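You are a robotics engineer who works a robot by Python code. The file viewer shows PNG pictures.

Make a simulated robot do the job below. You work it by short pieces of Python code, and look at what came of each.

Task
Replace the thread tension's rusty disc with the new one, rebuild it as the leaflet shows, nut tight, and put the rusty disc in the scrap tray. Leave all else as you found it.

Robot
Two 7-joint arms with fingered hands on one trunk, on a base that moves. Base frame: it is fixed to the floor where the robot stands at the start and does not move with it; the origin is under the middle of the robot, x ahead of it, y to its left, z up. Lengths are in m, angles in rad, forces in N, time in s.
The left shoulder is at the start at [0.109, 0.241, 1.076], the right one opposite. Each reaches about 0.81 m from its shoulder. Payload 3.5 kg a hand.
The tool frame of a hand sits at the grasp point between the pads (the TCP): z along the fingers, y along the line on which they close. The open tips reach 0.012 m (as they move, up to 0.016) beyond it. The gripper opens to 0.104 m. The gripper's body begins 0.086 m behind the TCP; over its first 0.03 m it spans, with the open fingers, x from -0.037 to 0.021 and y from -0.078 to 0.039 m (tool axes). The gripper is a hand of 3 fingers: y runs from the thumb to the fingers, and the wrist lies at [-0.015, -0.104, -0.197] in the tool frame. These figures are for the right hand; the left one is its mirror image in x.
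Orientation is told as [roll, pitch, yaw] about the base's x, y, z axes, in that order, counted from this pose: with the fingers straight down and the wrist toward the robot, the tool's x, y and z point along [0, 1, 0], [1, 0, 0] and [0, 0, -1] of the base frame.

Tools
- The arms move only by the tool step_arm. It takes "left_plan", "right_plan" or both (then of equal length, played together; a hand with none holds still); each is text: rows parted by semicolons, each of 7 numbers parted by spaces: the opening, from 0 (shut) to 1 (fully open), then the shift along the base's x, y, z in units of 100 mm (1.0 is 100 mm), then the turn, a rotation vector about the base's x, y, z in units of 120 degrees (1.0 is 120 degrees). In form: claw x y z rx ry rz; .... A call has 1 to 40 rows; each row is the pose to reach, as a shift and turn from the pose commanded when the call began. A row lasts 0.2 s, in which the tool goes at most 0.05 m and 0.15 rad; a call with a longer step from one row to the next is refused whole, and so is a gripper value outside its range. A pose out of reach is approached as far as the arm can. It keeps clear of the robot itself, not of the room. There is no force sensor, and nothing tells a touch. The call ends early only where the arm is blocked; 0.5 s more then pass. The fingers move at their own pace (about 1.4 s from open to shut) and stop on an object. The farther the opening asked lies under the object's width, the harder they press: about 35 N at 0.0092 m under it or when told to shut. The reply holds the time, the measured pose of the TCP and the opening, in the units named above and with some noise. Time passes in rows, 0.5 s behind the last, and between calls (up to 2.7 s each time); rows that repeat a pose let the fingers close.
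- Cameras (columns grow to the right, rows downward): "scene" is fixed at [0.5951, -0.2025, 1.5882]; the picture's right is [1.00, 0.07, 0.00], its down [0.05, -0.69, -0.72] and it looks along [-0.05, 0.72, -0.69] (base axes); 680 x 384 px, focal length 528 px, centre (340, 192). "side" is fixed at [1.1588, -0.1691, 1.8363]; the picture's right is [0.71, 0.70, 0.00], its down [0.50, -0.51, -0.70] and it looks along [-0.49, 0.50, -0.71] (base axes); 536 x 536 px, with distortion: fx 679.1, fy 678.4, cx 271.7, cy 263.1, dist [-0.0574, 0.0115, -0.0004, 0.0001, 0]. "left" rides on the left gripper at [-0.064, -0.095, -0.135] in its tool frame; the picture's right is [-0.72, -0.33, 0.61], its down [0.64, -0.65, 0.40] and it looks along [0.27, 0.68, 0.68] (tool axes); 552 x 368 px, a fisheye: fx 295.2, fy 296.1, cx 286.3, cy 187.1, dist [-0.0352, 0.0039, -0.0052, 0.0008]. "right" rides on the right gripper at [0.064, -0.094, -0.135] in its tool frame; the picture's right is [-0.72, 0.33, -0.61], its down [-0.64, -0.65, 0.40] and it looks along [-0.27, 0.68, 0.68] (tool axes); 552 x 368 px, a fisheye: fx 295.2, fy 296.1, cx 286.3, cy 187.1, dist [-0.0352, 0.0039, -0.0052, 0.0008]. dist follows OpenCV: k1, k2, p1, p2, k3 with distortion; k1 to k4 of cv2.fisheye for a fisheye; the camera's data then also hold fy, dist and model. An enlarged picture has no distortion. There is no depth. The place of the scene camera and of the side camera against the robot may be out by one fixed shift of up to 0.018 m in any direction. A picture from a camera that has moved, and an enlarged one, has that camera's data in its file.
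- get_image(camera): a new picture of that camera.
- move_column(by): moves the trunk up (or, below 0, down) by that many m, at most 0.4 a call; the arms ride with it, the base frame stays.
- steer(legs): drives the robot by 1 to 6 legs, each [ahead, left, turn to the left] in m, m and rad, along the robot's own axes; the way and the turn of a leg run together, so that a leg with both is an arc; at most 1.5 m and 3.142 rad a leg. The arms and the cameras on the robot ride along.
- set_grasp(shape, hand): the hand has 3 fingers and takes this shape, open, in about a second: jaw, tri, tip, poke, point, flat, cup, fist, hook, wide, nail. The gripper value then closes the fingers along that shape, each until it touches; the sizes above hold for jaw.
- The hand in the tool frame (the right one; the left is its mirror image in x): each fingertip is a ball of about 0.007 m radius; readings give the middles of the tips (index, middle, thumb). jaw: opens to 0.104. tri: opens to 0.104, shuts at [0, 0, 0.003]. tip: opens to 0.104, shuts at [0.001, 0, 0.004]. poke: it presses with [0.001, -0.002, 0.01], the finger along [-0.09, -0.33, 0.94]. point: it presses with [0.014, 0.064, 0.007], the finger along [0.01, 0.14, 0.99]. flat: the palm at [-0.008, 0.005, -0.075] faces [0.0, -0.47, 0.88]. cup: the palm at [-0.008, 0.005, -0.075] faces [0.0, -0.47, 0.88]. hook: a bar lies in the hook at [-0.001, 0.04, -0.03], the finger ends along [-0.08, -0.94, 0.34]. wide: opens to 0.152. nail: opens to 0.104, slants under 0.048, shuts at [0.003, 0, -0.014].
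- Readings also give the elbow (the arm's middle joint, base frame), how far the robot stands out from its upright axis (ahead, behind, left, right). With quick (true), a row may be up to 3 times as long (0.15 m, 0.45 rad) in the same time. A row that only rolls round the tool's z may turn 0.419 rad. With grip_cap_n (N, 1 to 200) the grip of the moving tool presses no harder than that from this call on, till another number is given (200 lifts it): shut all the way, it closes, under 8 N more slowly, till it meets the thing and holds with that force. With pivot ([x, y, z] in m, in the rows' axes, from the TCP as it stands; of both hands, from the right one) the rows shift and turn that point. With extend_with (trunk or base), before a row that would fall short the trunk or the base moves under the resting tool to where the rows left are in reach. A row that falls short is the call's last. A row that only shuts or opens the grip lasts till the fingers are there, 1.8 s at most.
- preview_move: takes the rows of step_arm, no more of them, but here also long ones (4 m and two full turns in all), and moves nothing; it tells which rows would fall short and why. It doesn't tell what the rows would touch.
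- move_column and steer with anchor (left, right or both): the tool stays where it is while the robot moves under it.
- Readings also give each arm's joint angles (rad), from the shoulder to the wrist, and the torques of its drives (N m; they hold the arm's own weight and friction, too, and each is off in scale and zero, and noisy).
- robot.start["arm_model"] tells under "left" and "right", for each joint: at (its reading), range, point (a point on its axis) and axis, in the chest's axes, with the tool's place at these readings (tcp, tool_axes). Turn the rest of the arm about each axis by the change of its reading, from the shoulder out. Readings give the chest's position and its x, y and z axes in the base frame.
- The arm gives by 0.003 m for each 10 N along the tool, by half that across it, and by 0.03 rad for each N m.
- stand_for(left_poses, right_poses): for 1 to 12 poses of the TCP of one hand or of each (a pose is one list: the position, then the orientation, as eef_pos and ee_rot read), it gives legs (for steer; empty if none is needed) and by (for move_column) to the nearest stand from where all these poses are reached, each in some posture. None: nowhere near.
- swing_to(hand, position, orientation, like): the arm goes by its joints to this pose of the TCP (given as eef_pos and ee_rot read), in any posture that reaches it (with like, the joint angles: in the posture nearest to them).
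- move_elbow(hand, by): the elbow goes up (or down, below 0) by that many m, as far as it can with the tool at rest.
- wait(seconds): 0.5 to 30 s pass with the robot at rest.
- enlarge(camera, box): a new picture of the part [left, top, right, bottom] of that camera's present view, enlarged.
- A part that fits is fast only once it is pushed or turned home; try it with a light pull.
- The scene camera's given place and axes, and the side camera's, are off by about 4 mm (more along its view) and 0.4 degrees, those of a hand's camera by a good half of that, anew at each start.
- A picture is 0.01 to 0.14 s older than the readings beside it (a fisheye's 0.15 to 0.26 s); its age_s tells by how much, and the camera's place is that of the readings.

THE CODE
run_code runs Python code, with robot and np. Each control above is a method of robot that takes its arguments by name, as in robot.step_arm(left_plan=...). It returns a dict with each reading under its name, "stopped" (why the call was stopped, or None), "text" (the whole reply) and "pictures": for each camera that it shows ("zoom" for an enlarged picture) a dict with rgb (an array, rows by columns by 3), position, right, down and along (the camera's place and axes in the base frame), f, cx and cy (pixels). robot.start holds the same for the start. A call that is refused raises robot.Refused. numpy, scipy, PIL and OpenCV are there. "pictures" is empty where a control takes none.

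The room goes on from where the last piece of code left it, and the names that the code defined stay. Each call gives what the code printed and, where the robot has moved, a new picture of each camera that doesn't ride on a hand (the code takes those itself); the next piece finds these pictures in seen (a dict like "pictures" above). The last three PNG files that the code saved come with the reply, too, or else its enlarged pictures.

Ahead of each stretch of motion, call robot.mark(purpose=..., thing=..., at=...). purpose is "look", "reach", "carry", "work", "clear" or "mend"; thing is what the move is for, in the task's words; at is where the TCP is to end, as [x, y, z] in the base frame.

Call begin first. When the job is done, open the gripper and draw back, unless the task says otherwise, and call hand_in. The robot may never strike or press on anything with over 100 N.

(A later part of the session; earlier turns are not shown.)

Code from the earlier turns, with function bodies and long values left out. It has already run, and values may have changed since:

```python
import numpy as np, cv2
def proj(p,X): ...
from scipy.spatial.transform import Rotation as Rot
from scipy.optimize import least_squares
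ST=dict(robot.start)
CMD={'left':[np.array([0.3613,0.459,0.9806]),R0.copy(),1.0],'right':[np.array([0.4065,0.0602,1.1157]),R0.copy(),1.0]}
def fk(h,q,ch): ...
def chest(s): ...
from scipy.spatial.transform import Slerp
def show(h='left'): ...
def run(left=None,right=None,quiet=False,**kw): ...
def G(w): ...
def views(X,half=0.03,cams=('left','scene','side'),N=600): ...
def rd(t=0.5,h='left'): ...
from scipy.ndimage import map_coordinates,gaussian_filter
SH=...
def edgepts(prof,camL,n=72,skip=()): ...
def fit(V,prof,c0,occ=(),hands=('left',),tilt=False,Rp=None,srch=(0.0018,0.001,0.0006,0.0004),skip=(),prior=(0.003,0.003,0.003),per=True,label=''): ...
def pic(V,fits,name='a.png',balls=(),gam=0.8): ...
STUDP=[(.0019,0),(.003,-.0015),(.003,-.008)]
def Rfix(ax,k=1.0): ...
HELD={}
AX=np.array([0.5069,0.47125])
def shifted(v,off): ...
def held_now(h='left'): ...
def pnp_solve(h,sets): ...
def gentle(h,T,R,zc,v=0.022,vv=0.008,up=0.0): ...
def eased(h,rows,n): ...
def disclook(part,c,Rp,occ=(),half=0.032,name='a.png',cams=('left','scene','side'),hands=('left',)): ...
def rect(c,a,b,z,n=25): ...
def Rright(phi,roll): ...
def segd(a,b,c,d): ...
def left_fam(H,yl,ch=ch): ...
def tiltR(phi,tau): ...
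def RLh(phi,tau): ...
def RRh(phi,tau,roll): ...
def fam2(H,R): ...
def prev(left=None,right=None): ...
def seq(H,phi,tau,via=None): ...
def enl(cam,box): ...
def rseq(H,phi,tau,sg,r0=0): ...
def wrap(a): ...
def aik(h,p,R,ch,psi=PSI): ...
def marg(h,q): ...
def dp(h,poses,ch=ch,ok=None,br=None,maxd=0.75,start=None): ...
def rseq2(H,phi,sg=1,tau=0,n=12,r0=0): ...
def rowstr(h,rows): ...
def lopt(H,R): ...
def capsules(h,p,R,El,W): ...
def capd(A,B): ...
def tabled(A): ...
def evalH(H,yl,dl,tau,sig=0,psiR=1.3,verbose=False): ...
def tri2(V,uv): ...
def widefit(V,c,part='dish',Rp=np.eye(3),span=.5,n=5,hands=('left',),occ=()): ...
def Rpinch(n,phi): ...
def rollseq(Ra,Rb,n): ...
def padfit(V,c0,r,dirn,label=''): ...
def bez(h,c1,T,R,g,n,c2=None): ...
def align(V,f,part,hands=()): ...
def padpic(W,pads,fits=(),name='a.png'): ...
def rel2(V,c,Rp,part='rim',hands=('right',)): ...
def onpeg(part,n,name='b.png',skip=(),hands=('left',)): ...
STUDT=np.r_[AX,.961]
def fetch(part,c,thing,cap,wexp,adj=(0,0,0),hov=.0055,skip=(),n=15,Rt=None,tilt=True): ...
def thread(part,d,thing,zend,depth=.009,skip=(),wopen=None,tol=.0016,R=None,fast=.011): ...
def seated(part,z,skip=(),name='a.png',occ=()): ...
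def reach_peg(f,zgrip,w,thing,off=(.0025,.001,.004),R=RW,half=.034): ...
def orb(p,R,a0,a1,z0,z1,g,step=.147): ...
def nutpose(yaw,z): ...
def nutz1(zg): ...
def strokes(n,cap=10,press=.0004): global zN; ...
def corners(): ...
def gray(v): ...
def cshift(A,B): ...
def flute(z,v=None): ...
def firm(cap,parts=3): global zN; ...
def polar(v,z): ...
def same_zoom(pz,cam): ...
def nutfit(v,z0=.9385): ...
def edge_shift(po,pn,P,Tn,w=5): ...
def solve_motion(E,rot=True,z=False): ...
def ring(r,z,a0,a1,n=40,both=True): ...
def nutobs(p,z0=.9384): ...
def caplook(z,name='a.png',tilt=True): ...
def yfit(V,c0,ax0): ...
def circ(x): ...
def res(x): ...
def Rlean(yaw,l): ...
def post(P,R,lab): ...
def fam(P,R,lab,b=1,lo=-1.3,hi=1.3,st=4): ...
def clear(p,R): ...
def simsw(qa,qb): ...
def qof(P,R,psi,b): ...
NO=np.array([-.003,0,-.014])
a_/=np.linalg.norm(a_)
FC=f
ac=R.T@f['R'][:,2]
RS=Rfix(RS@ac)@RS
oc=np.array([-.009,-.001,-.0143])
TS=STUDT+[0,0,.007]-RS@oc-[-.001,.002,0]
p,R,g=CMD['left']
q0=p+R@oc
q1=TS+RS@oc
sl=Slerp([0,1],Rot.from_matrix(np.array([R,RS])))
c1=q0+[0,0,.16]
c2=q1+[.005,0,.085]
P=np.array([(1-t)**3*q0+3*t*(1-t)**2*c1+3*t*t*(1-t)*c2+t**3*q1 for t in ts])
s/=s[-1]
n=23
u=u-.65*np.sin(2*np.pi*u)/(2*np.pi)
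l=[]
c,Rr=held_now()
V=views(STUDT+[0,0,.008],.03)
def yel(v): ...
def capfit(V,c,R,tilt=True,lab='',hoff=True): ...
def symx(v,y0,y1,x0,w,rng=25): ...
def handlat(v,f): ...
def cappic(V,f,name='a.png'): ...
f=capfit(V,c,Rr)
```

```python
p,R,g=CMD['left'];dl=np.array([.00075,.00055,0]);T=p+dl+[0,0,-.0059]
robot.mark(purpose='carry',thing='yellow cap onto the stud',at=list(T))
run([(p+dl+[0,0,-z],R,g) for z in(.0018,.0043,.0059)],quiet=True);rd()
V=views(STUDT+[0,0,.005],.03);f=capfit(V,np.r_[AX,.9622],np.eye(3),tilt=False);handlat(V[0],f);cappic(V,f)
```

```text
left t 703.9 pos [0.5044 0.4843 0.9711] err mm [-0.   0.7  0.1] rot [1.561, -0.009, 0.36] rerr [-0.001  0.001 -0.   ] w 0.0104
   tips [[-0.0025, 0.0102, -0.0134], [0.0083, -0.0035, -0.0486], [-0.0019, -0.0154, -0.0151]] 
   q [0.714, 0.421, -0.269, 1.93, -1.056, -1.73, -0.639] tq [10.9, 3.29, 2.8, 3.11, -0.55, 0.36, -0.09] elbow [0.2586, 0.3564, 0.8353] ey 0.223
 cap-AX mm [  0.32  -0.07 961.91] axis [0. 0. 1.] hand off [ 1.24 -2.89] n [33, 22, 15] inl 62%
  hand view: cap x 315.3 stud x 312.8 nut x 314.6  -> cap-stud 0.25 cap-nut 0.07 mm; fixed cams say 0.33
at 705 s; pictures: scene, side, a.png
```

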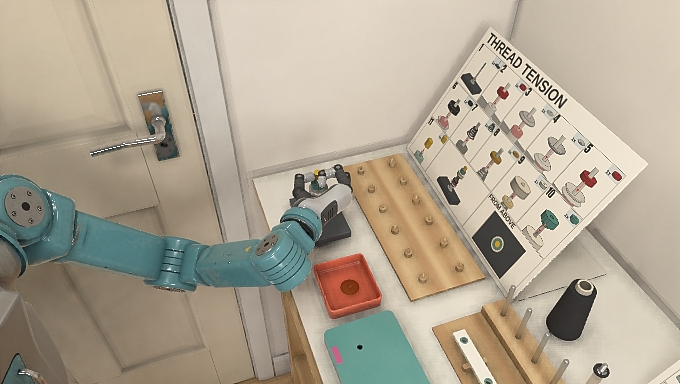

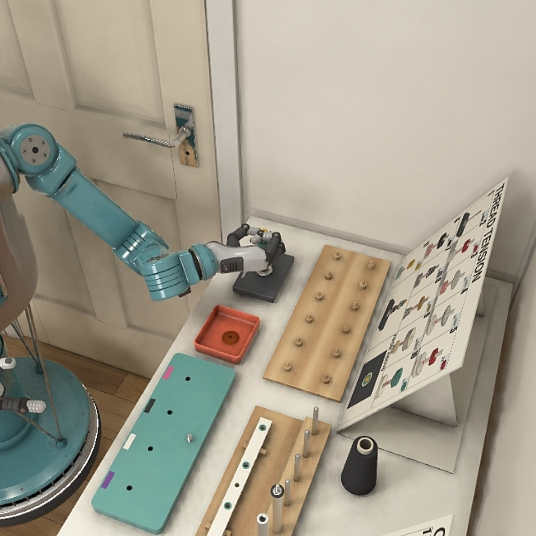

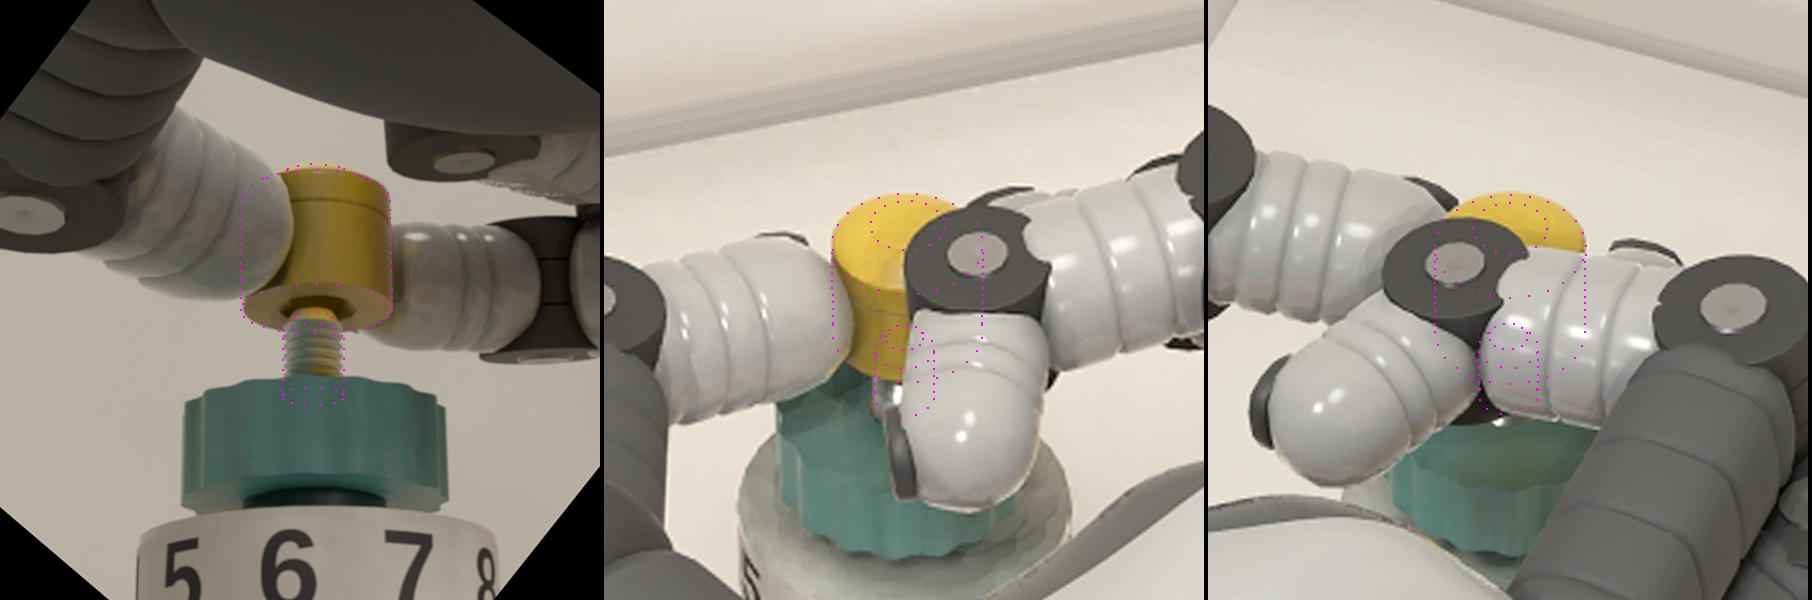

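```python
p,R,g=CMD['left'];dl=np.array([-.0003,.0001,0]);T=p+dl+[0,0,-.005]
robot.mark(purpose='work',thing='press the yellow cap onto the stud',at=list(T+[0,0,-.0035]))
run([(p+dl+[0,0,-z],R,g) for z in(.0008,.002,.0035,.005)],quiet=True);show()
V=views(STUDT+[0,0,.002],.03);f=capfit(V,np.r_[AX,.9575],np.eye(3),tilt=True);handlat(V[0],f);cappic(V,f)
```

```text
left t 705.8 pos [0.5048 0.4837 0.9667] err mm [0.7 0.  0.7] rot [1.561, -0.009, 0.36] rerr [-0.001  0.001 -0.   ] w 0.0104
   tips [[-0.0025, 0.0102, -0.0134], [0.0083, -0.0035, -0.0486], [-0.0019, -0.0154, -0.0151]] 
   q [0.703, 0.421, -0.269, 1.925, -1.059, -1.726, -0.625] tq [10.31, 3.2, 2.38, 2.7, -0.63, 0.42, -0.08] elbow [0.2555, 0.3585, 0.8367] ey 0.226
 cap-AX mm [ -0.06  -0.05 957.09] axis [ 0.036 -0.005  0.999] hand off [ 1.79 -3.6 ] n [32, 23, 16] inl 77%
  hand view: cap x 317.2 stud x 319.0 nut x 320.7  -> cap-stud -0.18 cap-nut -0.35 mm; fixed cams say -0.05
at 707 s; pictures: scene, side, a.png
```

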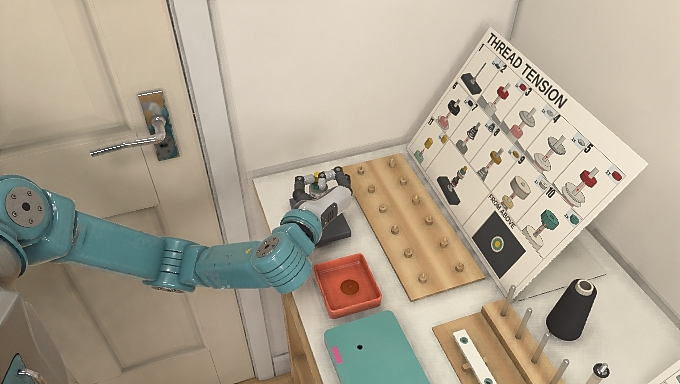

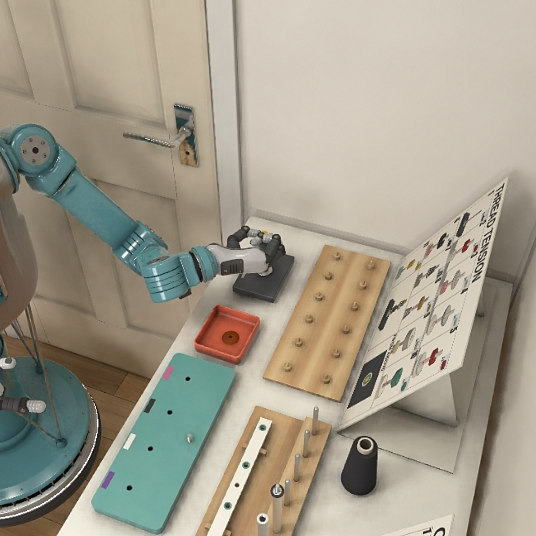

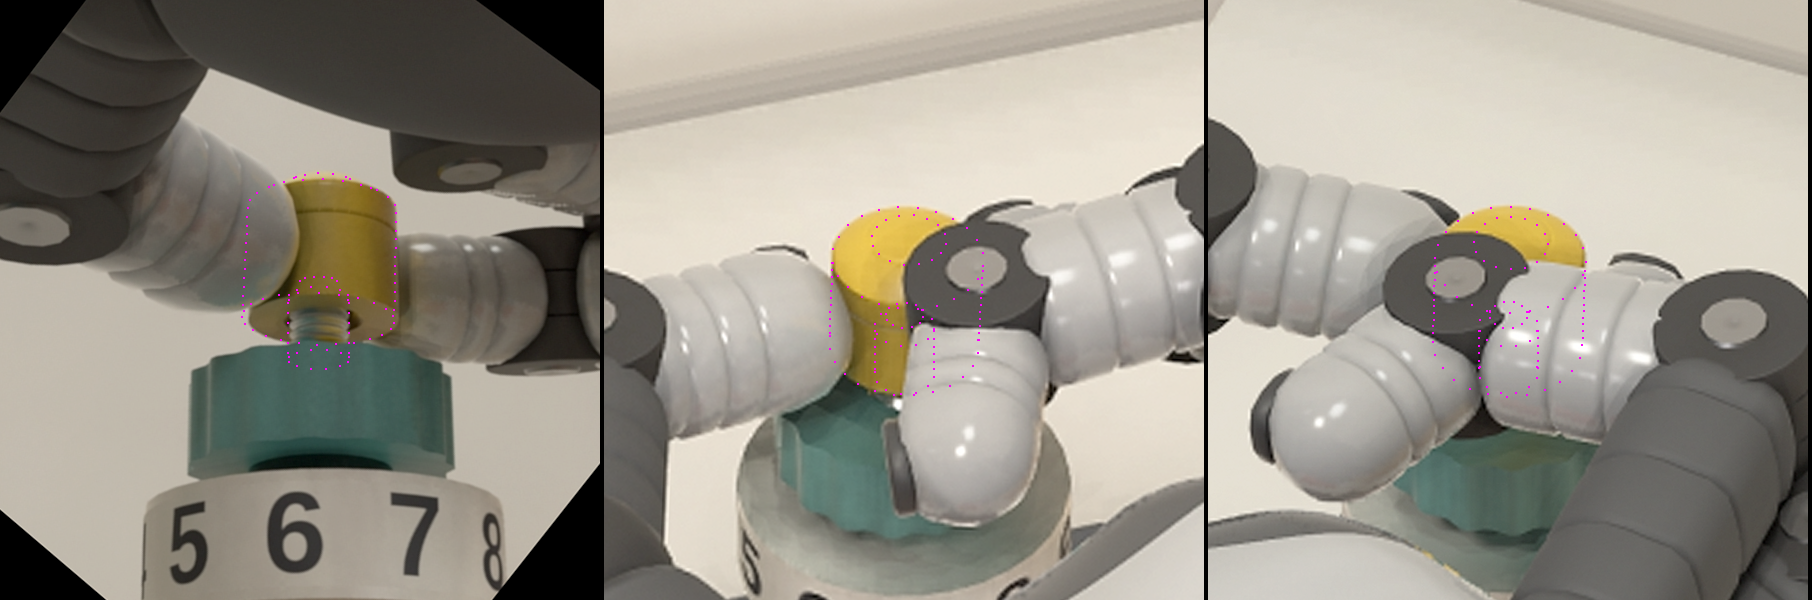

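```python
p,R,g=CMD['left'];T=p+[0,0,-.0041]
robot.mark(purpose='work',thing='press the yellow cap onto the stud',at=list(T))
run([(p+[0,0,-z],R,g) for z in(.001,.0022,.0033,.0041)],quiet=True);show()
V=views(STUDT+[0,0,0],.03);f=capfit(V,np.r_[AX,.954],np.eye(3),tilt=False);cappic(V,f)
```

```text
left t 708.0 pos [0.5035 0.4843 0.9625] err mm [-0.6  0.6  0.6] rot [1.561, -0.009, 0.36] rerr [-0.001  0.001 -0.   ] w 0.0104
   tips [[-0.0025, 0.0102, -0.0134], [0.0083, -0.0035, -0.0486], [-0.0019, -0.0154, -0.0151]] 
   q [0.696, 0.419, -0.269, 1.922, -1.061, -1.721, -0.614] tq [9.57, 3.71, 2.88, 2.96, -0.2, 0.24, -0.02] elbow [0.2558, 0.354, 0.8336] ey 0.222
 cap-AX mm [  0.23   0.16 954.85] axis [0. 0. 1.] hand off [ 0.12 -2.43] n [23, 25, 20] inl 79%
at 709 s; pictures: scene, side, a.png
```

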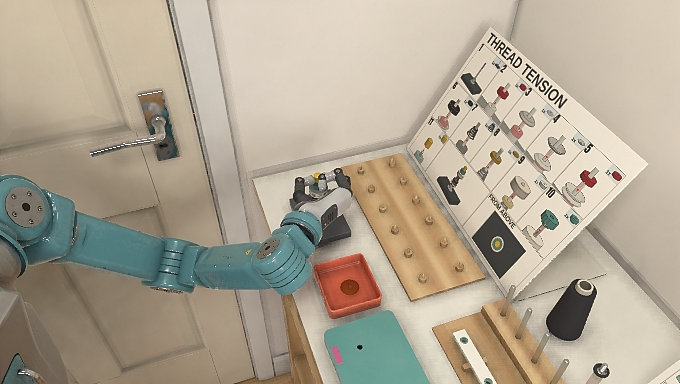

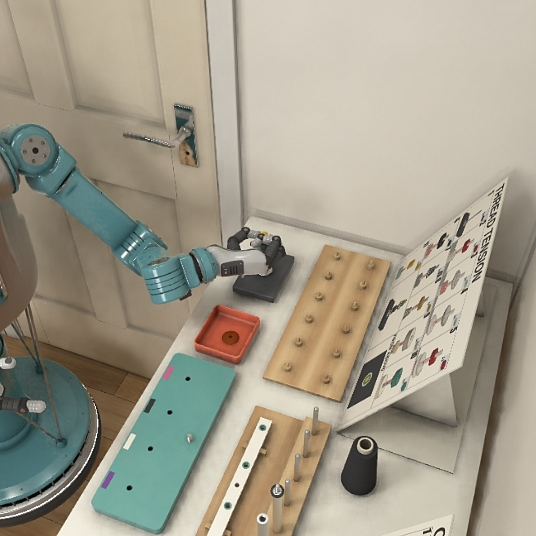

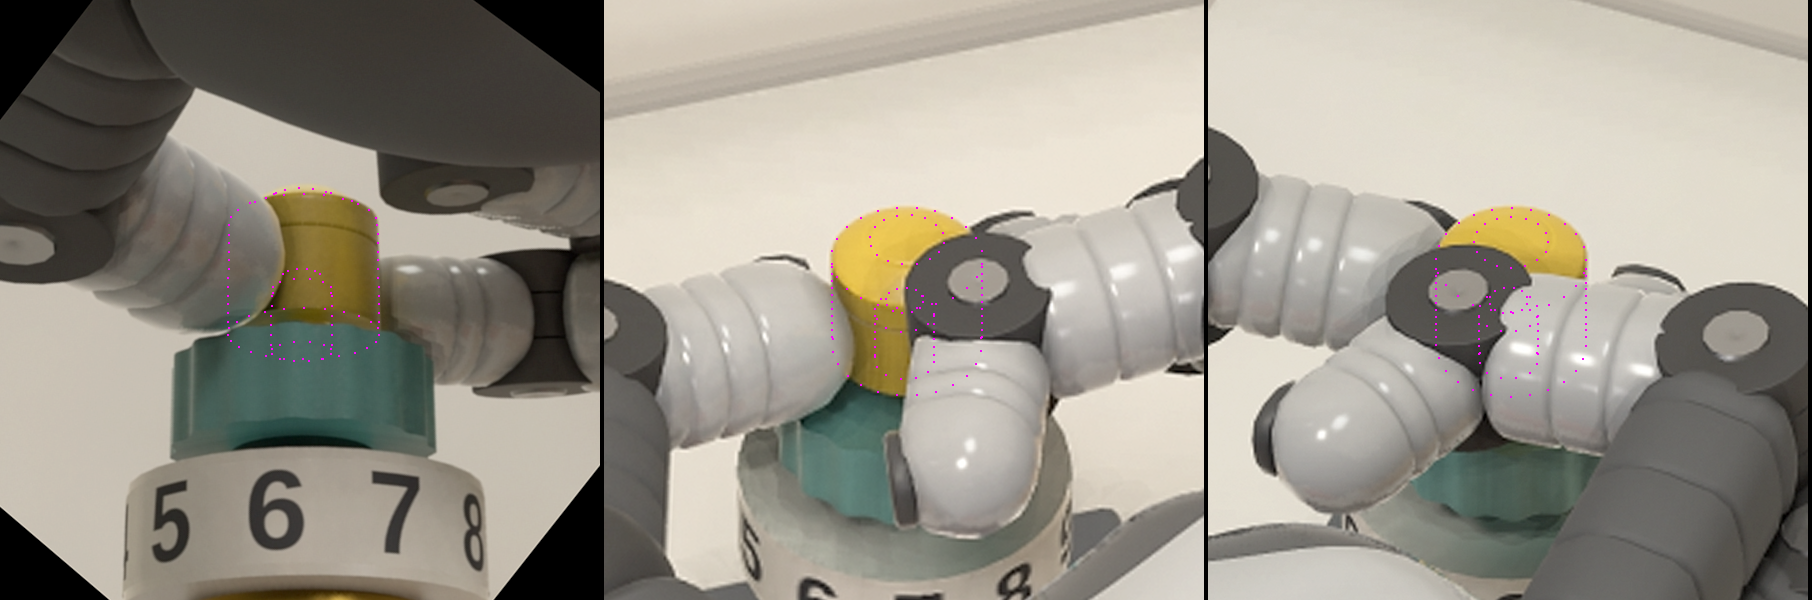

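```python
p,R,g=CMD['left'];P_GRIP=p.copy();yv=R[:,1];T=p+[0,0,.0205]-.0015*yv
robot.mark(purpose='reach',thing='top of the yellow cap',at=list(T))
run([(p+[0,0,.0008],R,G(.017)),(p+[0,0,.0015],R,G(.023)),(p+[0,0,.003]-.0008*yv,R,G(.023)),(p+[0,0,.009]-.0015*yv,R,G(.023)),(p+[0,0,.016]-.0015*yv,R,G(.023)),(T,R,G(.022)),(T,R,G(.012)),(T,R,0.0)],quiet=True,grip_cap_n=200);rd()
V=views(STUDT+[0,0,.007],.03);f=capfit(V,np.r_[AX,.9548],np.eye(3),tilt=False);cappic(V,f)
TQ0=np.array(ST['left_joint torques'])
```

```text
left t 713.5 pos [0.5037 0.4825 0.9821] err mm [ 1.  -0.7 -0.3] rot [1.561, -0.009, 0.36] rerr [-0.001  0.001 -0.   ] w 0.0
   tips [[-0.0034, 0.003, -0.0141], [0.0089, -0.004, -0.0531], [-0.0018, -0.0063, -0.0154]] 
   q [0.735, 0.419, -0.262, 1.948, -1.054, -1.737, -0.677] tq [10.78, 3.13, 2.85, 2.69, -0.55, 0.41, -0.12] elbow [0.2631, 0.3577, 0.8421] ey 0.222
 cap-AX mm [  0.03   0.72 954.42] axis [ 0. -0.  1.] hand off [ 2.5  -2.96] n [59, 20, 14] inl 82%
at 714 s; pictures: scene, side, a.png
```

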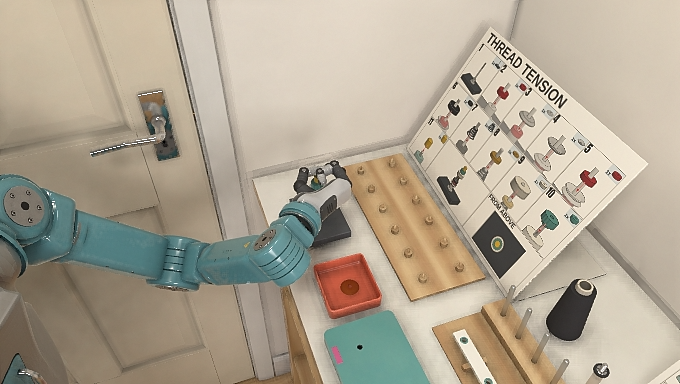

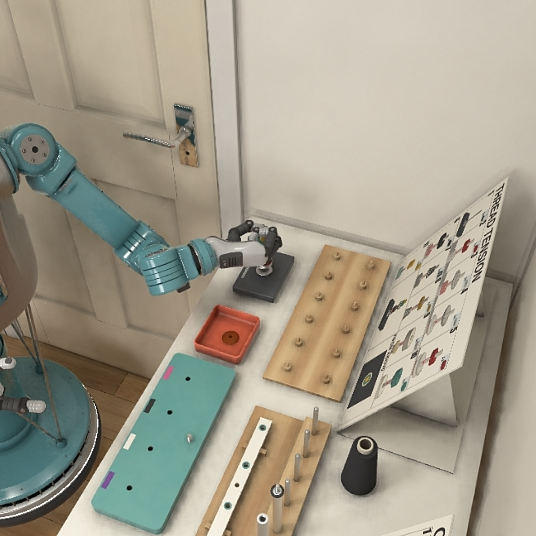

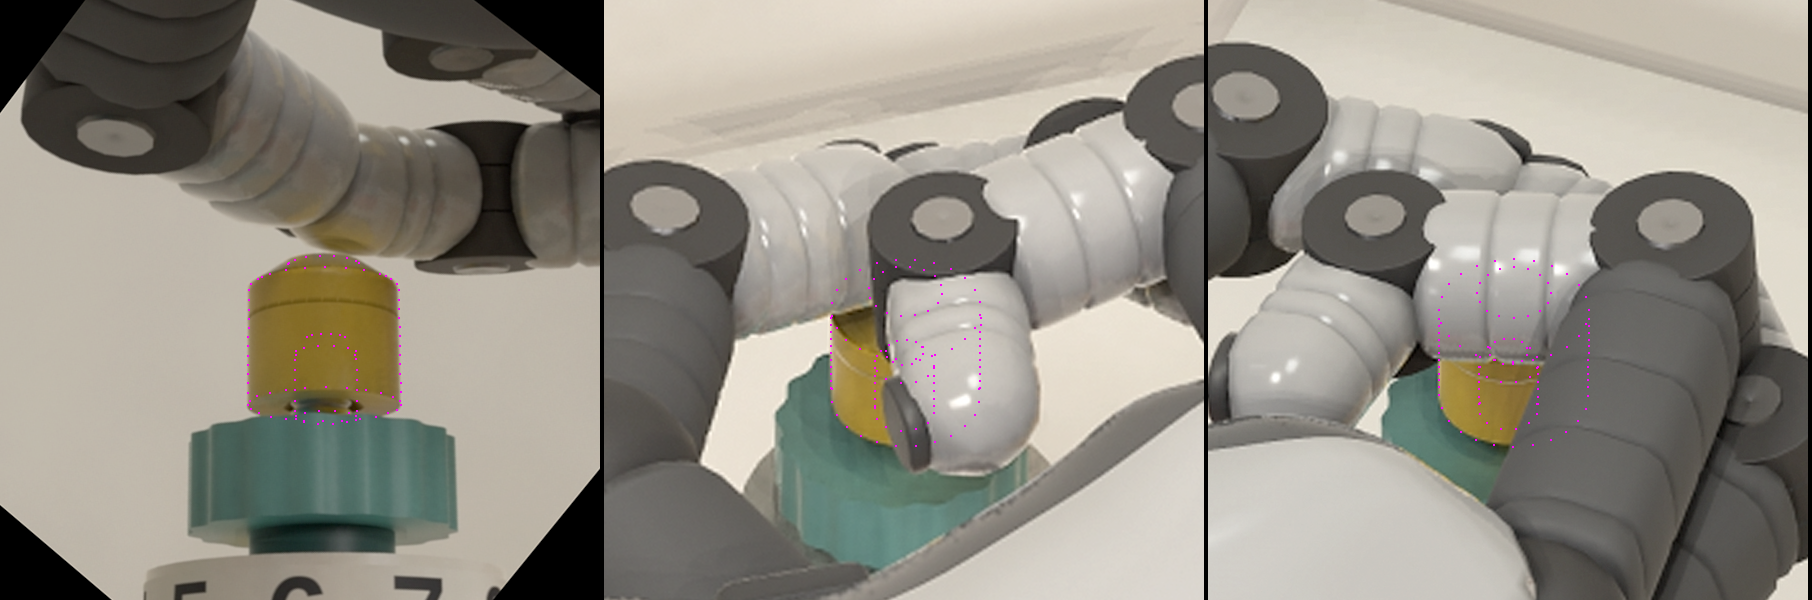

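```python
def fz():
    q=np.array(ST['left_joint angles']);pp,RR,pts,ax=fk('left',q,chest(ST));X=pp+RR@NO;J=np.cross(ax,X-pts)[:,2];d=np.array(ST['left_joint torques'])-TQ0;w=1/np.array([.4,.4,.3,.3,.08,.08,.05])
    return -((J*w)@(d*w))/((J*w)@(J*w))
p,R,g=CMD['left'];P_TOP=p.copy();T=p+.0006*yv+[0,0,-.0072]
robot.mark(purpose='work',thing='press the yellow cap home',at=list(T))
run([(p+.0006*yv+[0,0,-z],R,g) for z in(.0013,.0028,.0044,.006,.0072)],quiet=True);show();print('F',fz())
V=views(STUDT+[0,0,.004],.03);f=capfit(V,np.r_[AX,.954],np.eye(3),tilt=False);cappic(V,f)
```

```text
left t 715.8 pos [0.5034 0.4814 0.9777] err mm [ 0.1 -2.   2.5] rot [1.56, -0.015, 0.361] rerr [ 0.    -0.005  0.001] w 0.0
   tips [[-0.0048, 0.0034, -0.0138], [0.0088, -0.0028, -0.0584], [-0.0018, -0.0063, -0.0154]] 
   q [0.726, 0.415, -0.265, 1.939, -1.063, -1.73, -0.656] tq [7.92, 1.39, 1.94, 1.43, 0.49, -0.73, 0.08] elbow [0.2621, 0.3558, 0.8405] ey 0.221
F 7.425108132976619
 cap-AX mm [ -0.23   0.75 953.81] axis [ 0. -0.  1.] hand off [ 2.2  -3.31] n [47, 16, 9] inl 87%
at 716 s; pictures: scene, side, a.png
```

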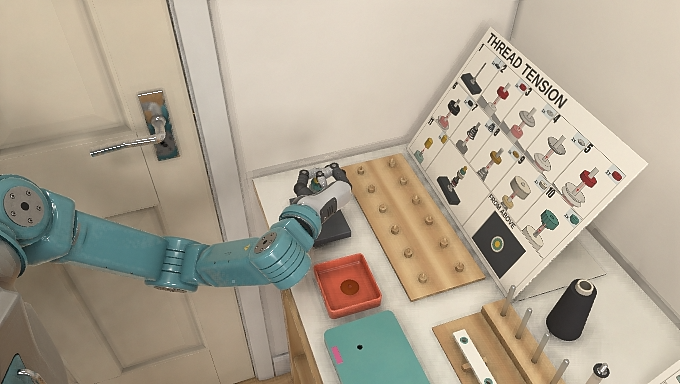

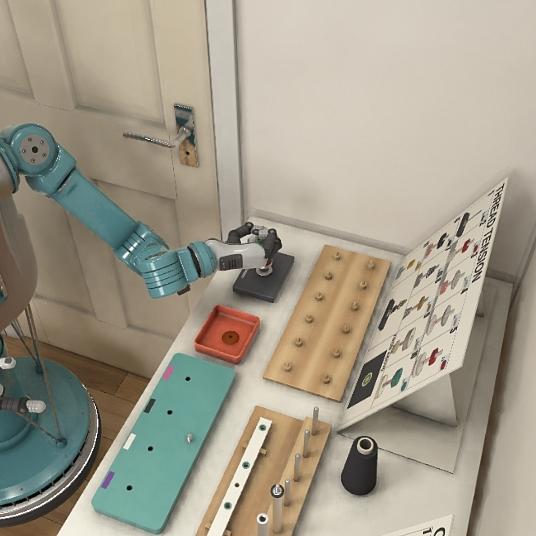

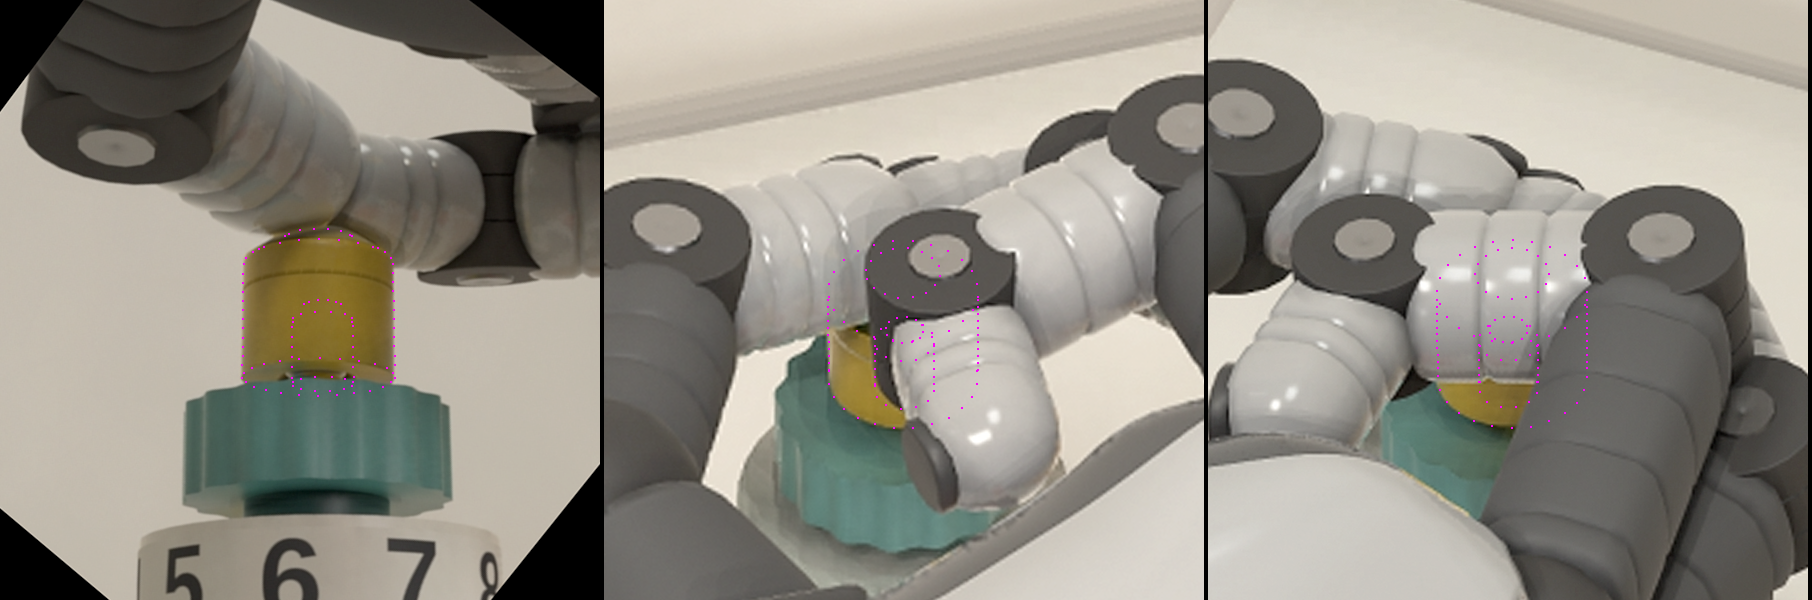

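```python
p,R,g=CMD['left'];T=p+[0,0,-.0042]
robot.mark(purpose='work',thing='press the yellow cap home',at=list(T))
run([(p+[0,0,-z],R,g) for z in(.0014,.003,.0042)],quiet=True);show();print('F',fz())
V=views(STUDT+[0,0,.004],.03);f=capfit(V,np.r_[AX,.9535],np.eye(3),tilt=False);cappic(V,f)
```

```text
left t 717.3 pos [0.5035 0.4833 0.9757] err mm [ 0.2 -0.1  4.7] rot [1.56, -0.019, 0.36] rerr [ 0.002 -0.009 -0.   ] w 0.0
   tips [[-0.0043, 0.0024, -0.0141], [0.0088, -0.0028, -0.0584], [-0.0018, -0.0063, -0.0154]] 
   q [0.721, 0.415, -0.264, 1.936, -1.066, -1.724, -0.646] tq [4.48, 0.75, 2.04, 0.18, 1.36, -1.36, 0.32] elbow [0.2611, 0.3547, 0.8404] ey 0.220
F 13.09615502456739
 cap-AX mm [ -0.31   0.88 952.74] axis [ 0. -0.  1.] hand off [ 1.73 -1.92] n [42, 16, 9] inl 73%
at 718 s; pictures: scene, side, a.png
```

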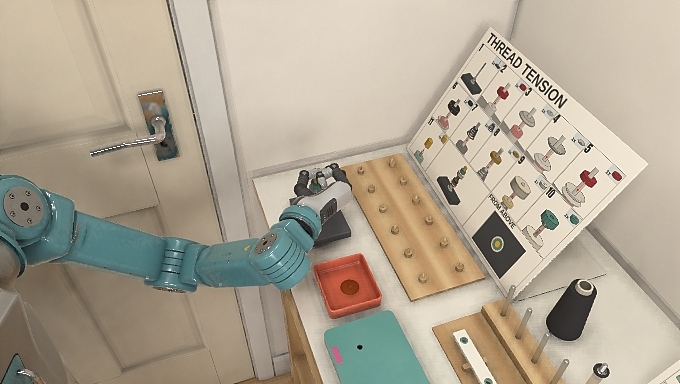

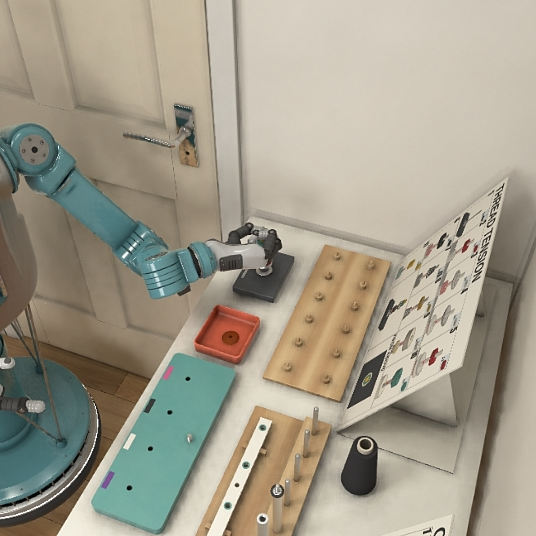

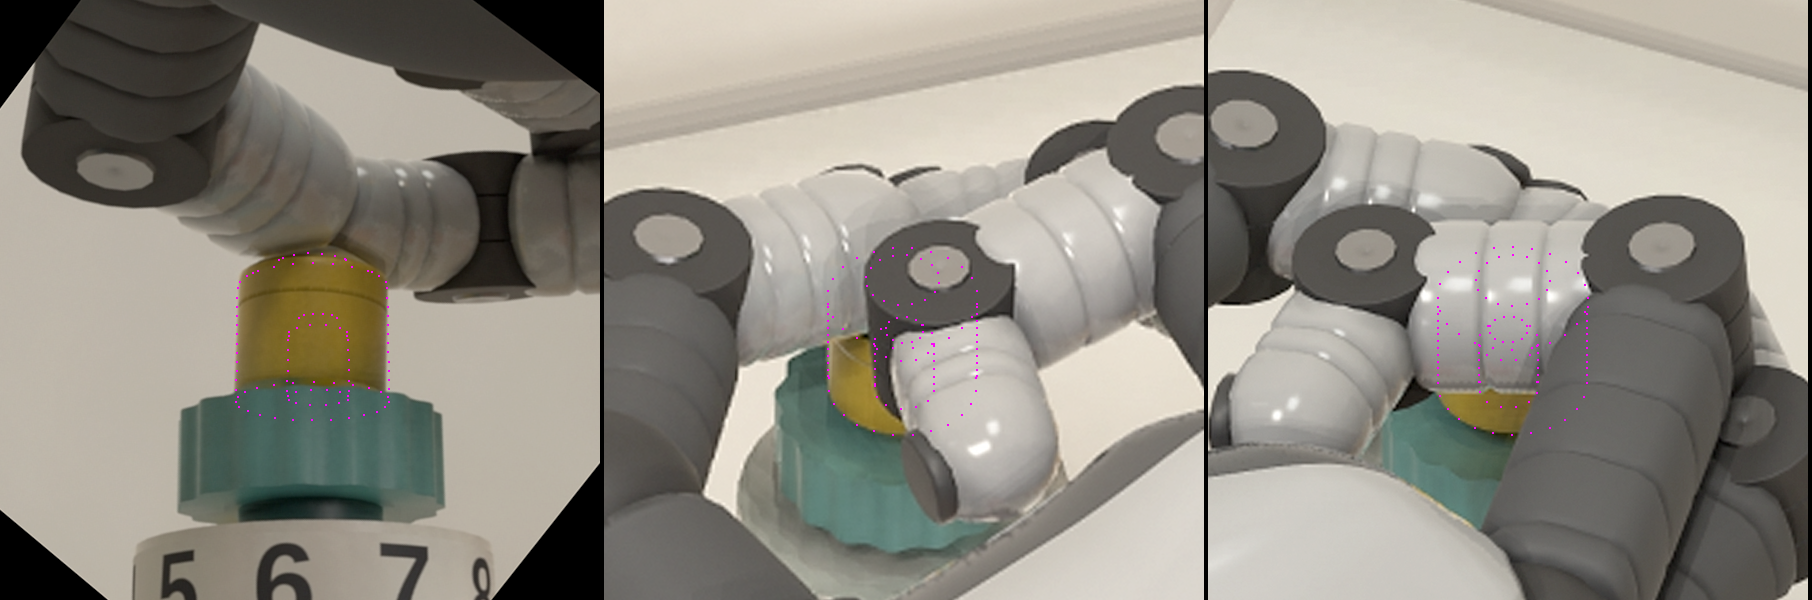

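```python
p,R,g=CMD['left'];T=p+[0,0,-.003]
robot.mark(purpose='work',thing='press the yellow cap home',at=list(T))
run([(p+[0,0,-z],R,g) for z in(.0016,.003)],quiet=True);show();print('F',fz())
V=views(STUDT+[0,0,.004],.03);f=capfit(V,np.r_[AX,.953],np.eye(3),tilt=False);cappic(V,f)
```

```text
left t 718.8 pos [0.5026 0.4825 0.9762] err mm [-0.7 -0.9  8.2] rot [1.561, -0.023, 0.36] rerr [ 0.004 -0.012 -0.   ] w 0.0
   tips [[-0.0043, 0.0024, -0.0141], [0.0088, -0.0028, -0.0584], [-0.0018, -0.0063, -0.0154]] 
   q [0.716, 0.417, -0.26, 1.937, -1.066, -1.721, -0.641] tq [2.59, 0.07, 2.07, -0.92, 2.18, -2.13, 0.39] elbow [0.2613, 0.3578, 0.8369] ey 0.223
F 18.26511493544048
 cap-AX mm [ -0.35   0.74 953.01] axis [ 0. -0.  1.] hand off [ 1.39 -3.  ] n [44, 15, 9] inl 70%
at 719 s; pictures: scene, side, a.png
```

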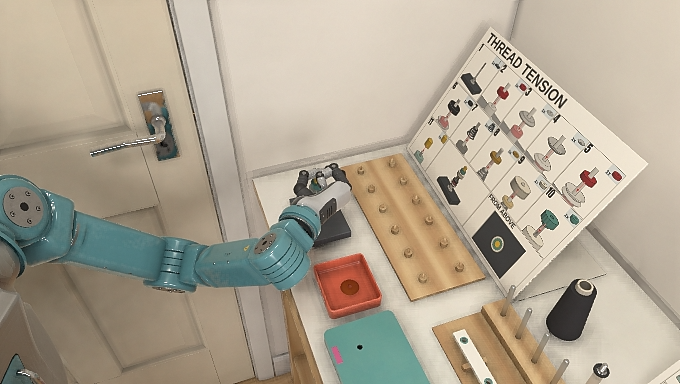

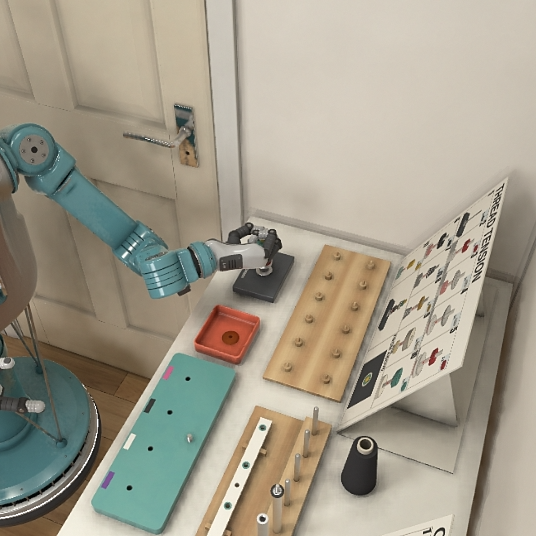

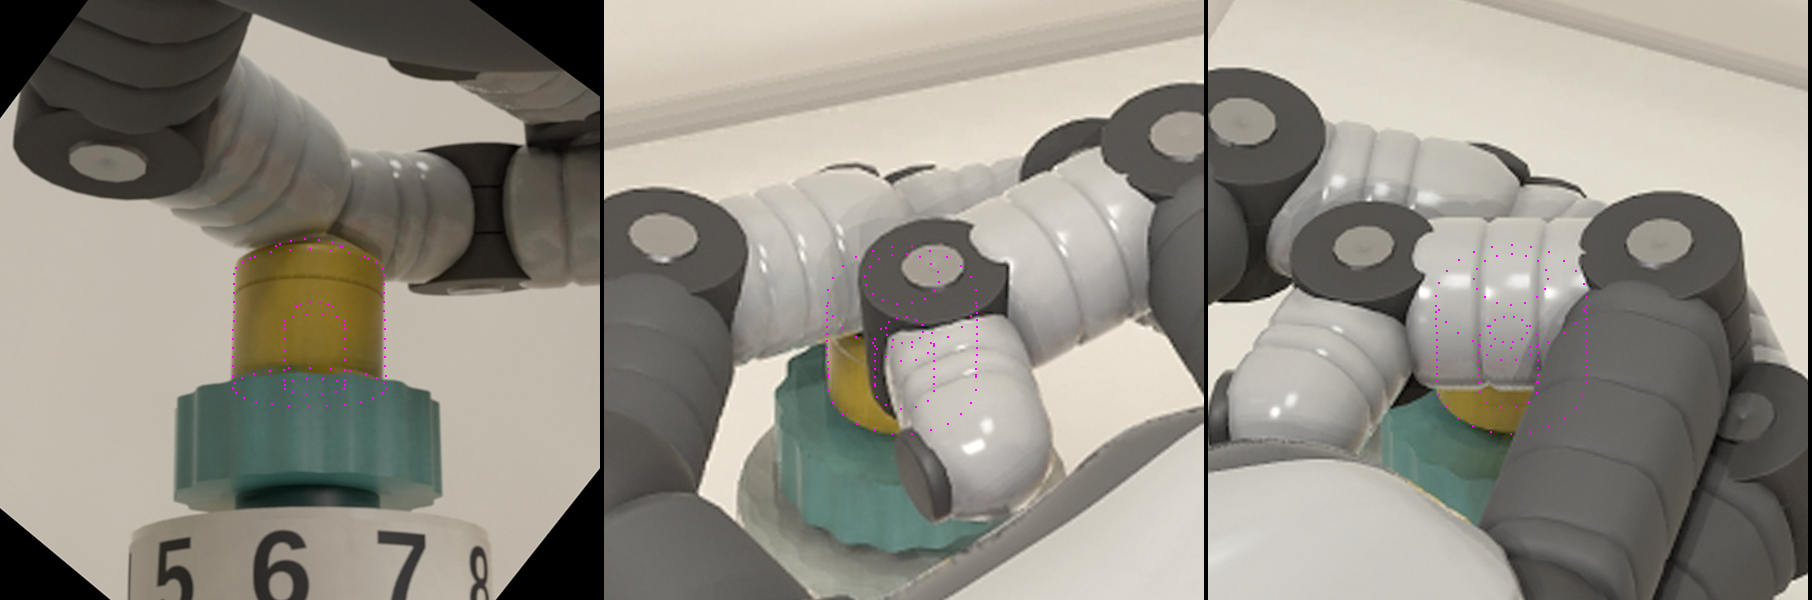

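```python
p,R,g=CMD['left'];U=P_TOP+[0,0,-.0005];T=P_GRIP+[0,0,.0012]-.0008*yv
robot.mark(purpose='reach',thing='yellow cap, for a light pull check',at=list(T))
run([(p+[0,0,.005],R,0.0),(p+[0,0,.0105],R,0.0),(U,R,0.0),(U,R,G(.012)),(U,R,G(.025)),(U+[0,0,-.002],R,G(.025)),(U+[0,0,-.008],R,G(.025)),(T+[0,0,.004],R,G(.025)),(T,R,G(.025))],quiet=True);show()
V=views(STUDT+[0,0,0],.03);f=capfit(V,np.r_[AX,.9535],np.eye(3),tilt=False);cappic(V,f);TQ0=np.array(ST['left_joint torques'])
```

```text
left t 722.6 pos [0.5026 0.483  0.9639] err mm [-0.8 -0.4  0.8] rot [1.561, -0.011, 0.361] rerr [-0.    -0.001  0.001] w 0.0255
   tips [[-0.0018, 0.0196, -0.0134], [0.0088, -0.0051, -0.0473], [-0.0024, -0.021, -0.0149]] 
   q [0.695, 0.414, -0.26, 1.929, -1.068, -1.716, -0.625] tq [10.02, 3.49, 2.9, 2.91, -0.5, 0.4, -0.11] elbow [0.2536, 0.3549, 0.8328] ey 0.223
 cap-AX mm [ -0.16   0.49 953.29] axis [0. 0. 1.] hand off [ 1.38 -3.  ] n [47, 30, 8] inl 82%
at 723 s; pictures: scene, side, a.png
```

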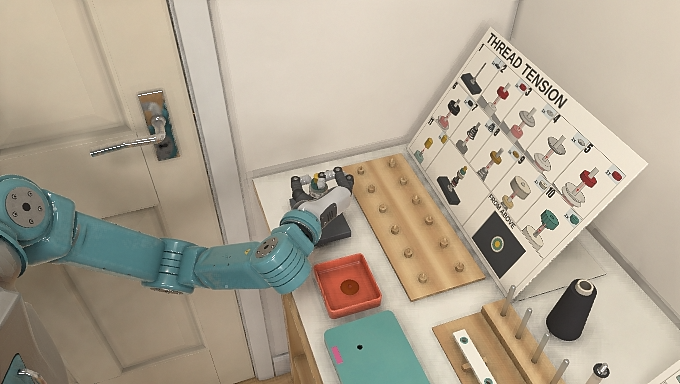

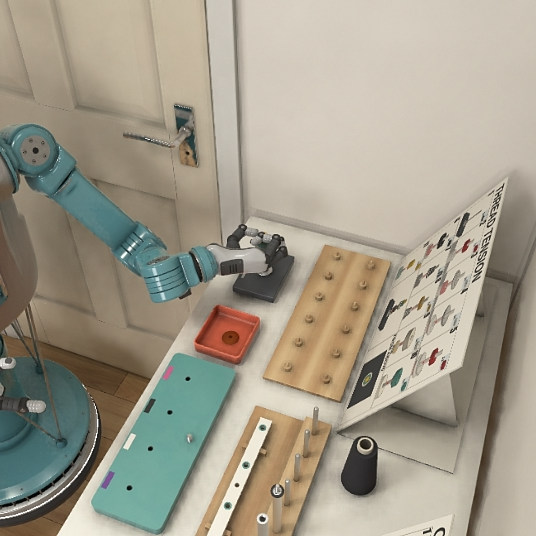

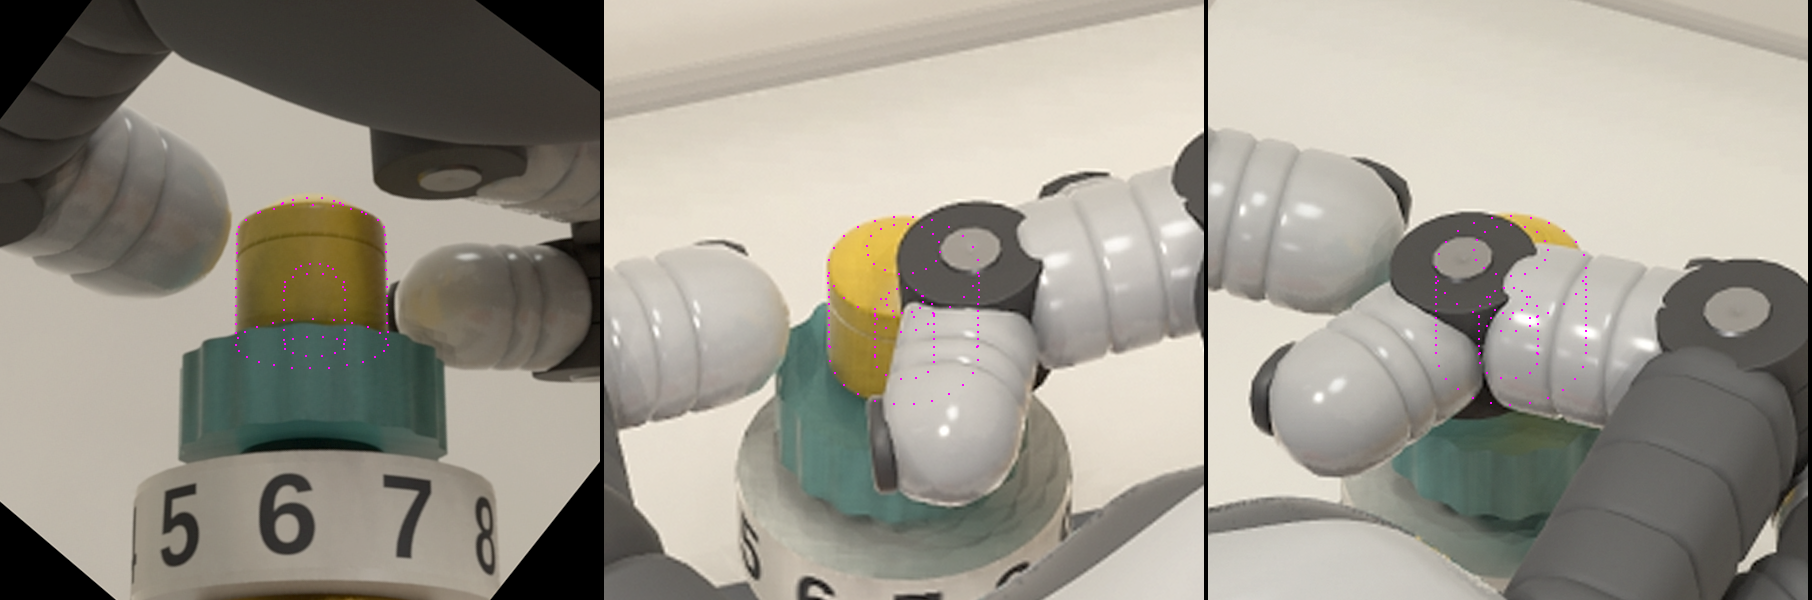

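```python
p,R,g=CMD['left'];T=p+[0,0,.0027];g=G(.0105)
robot.mark(purpose='work',thing='light pull on the yellow cap',at=list(T))
run([(p,R,g)]+[(p+[0,0,z],R,g) for z in(.001,.002,.0027)],quiet=True,grip_cap_n=3);show();print('F',fz())
V=views(STUDT+[0,0,0],.03);f=capfit(V,np.r_[AX,.9538],np.eye(3),tilt=False);cappic(V,f)
```

```text
left t 725.4 pos [0.503  0.4843 0.9659] err mm [-0.4  0.9  0.1] rot [1.559, -0.009, 0.362] rerr [-0.003 -0.     0.002] w 0.0115
   tips [[-0.0028, 0.0129, -0.0142], [0.0093, -0.0038, -0.0535], [-0.0028, -0.0152, -0.0152]] 
   q [0.698, 0.414, -0.26, 1.929, -1.068, -1.717, -0.628] tq [11.84, 3.9, 2.73, 3.46, -0.97, 0.54, -0.19] elbow [0.252, 0.3535, 0.8366] ey 0.223
F -2.5091407226995757
 cap-AX mm [ -0.16   0.09 953.63] axis [0. 0. 1.] hand off [ 1.35 -2.65] n [21, 20, 13] inl 79%
at 726 s; pictures: scene, side, a.png
```

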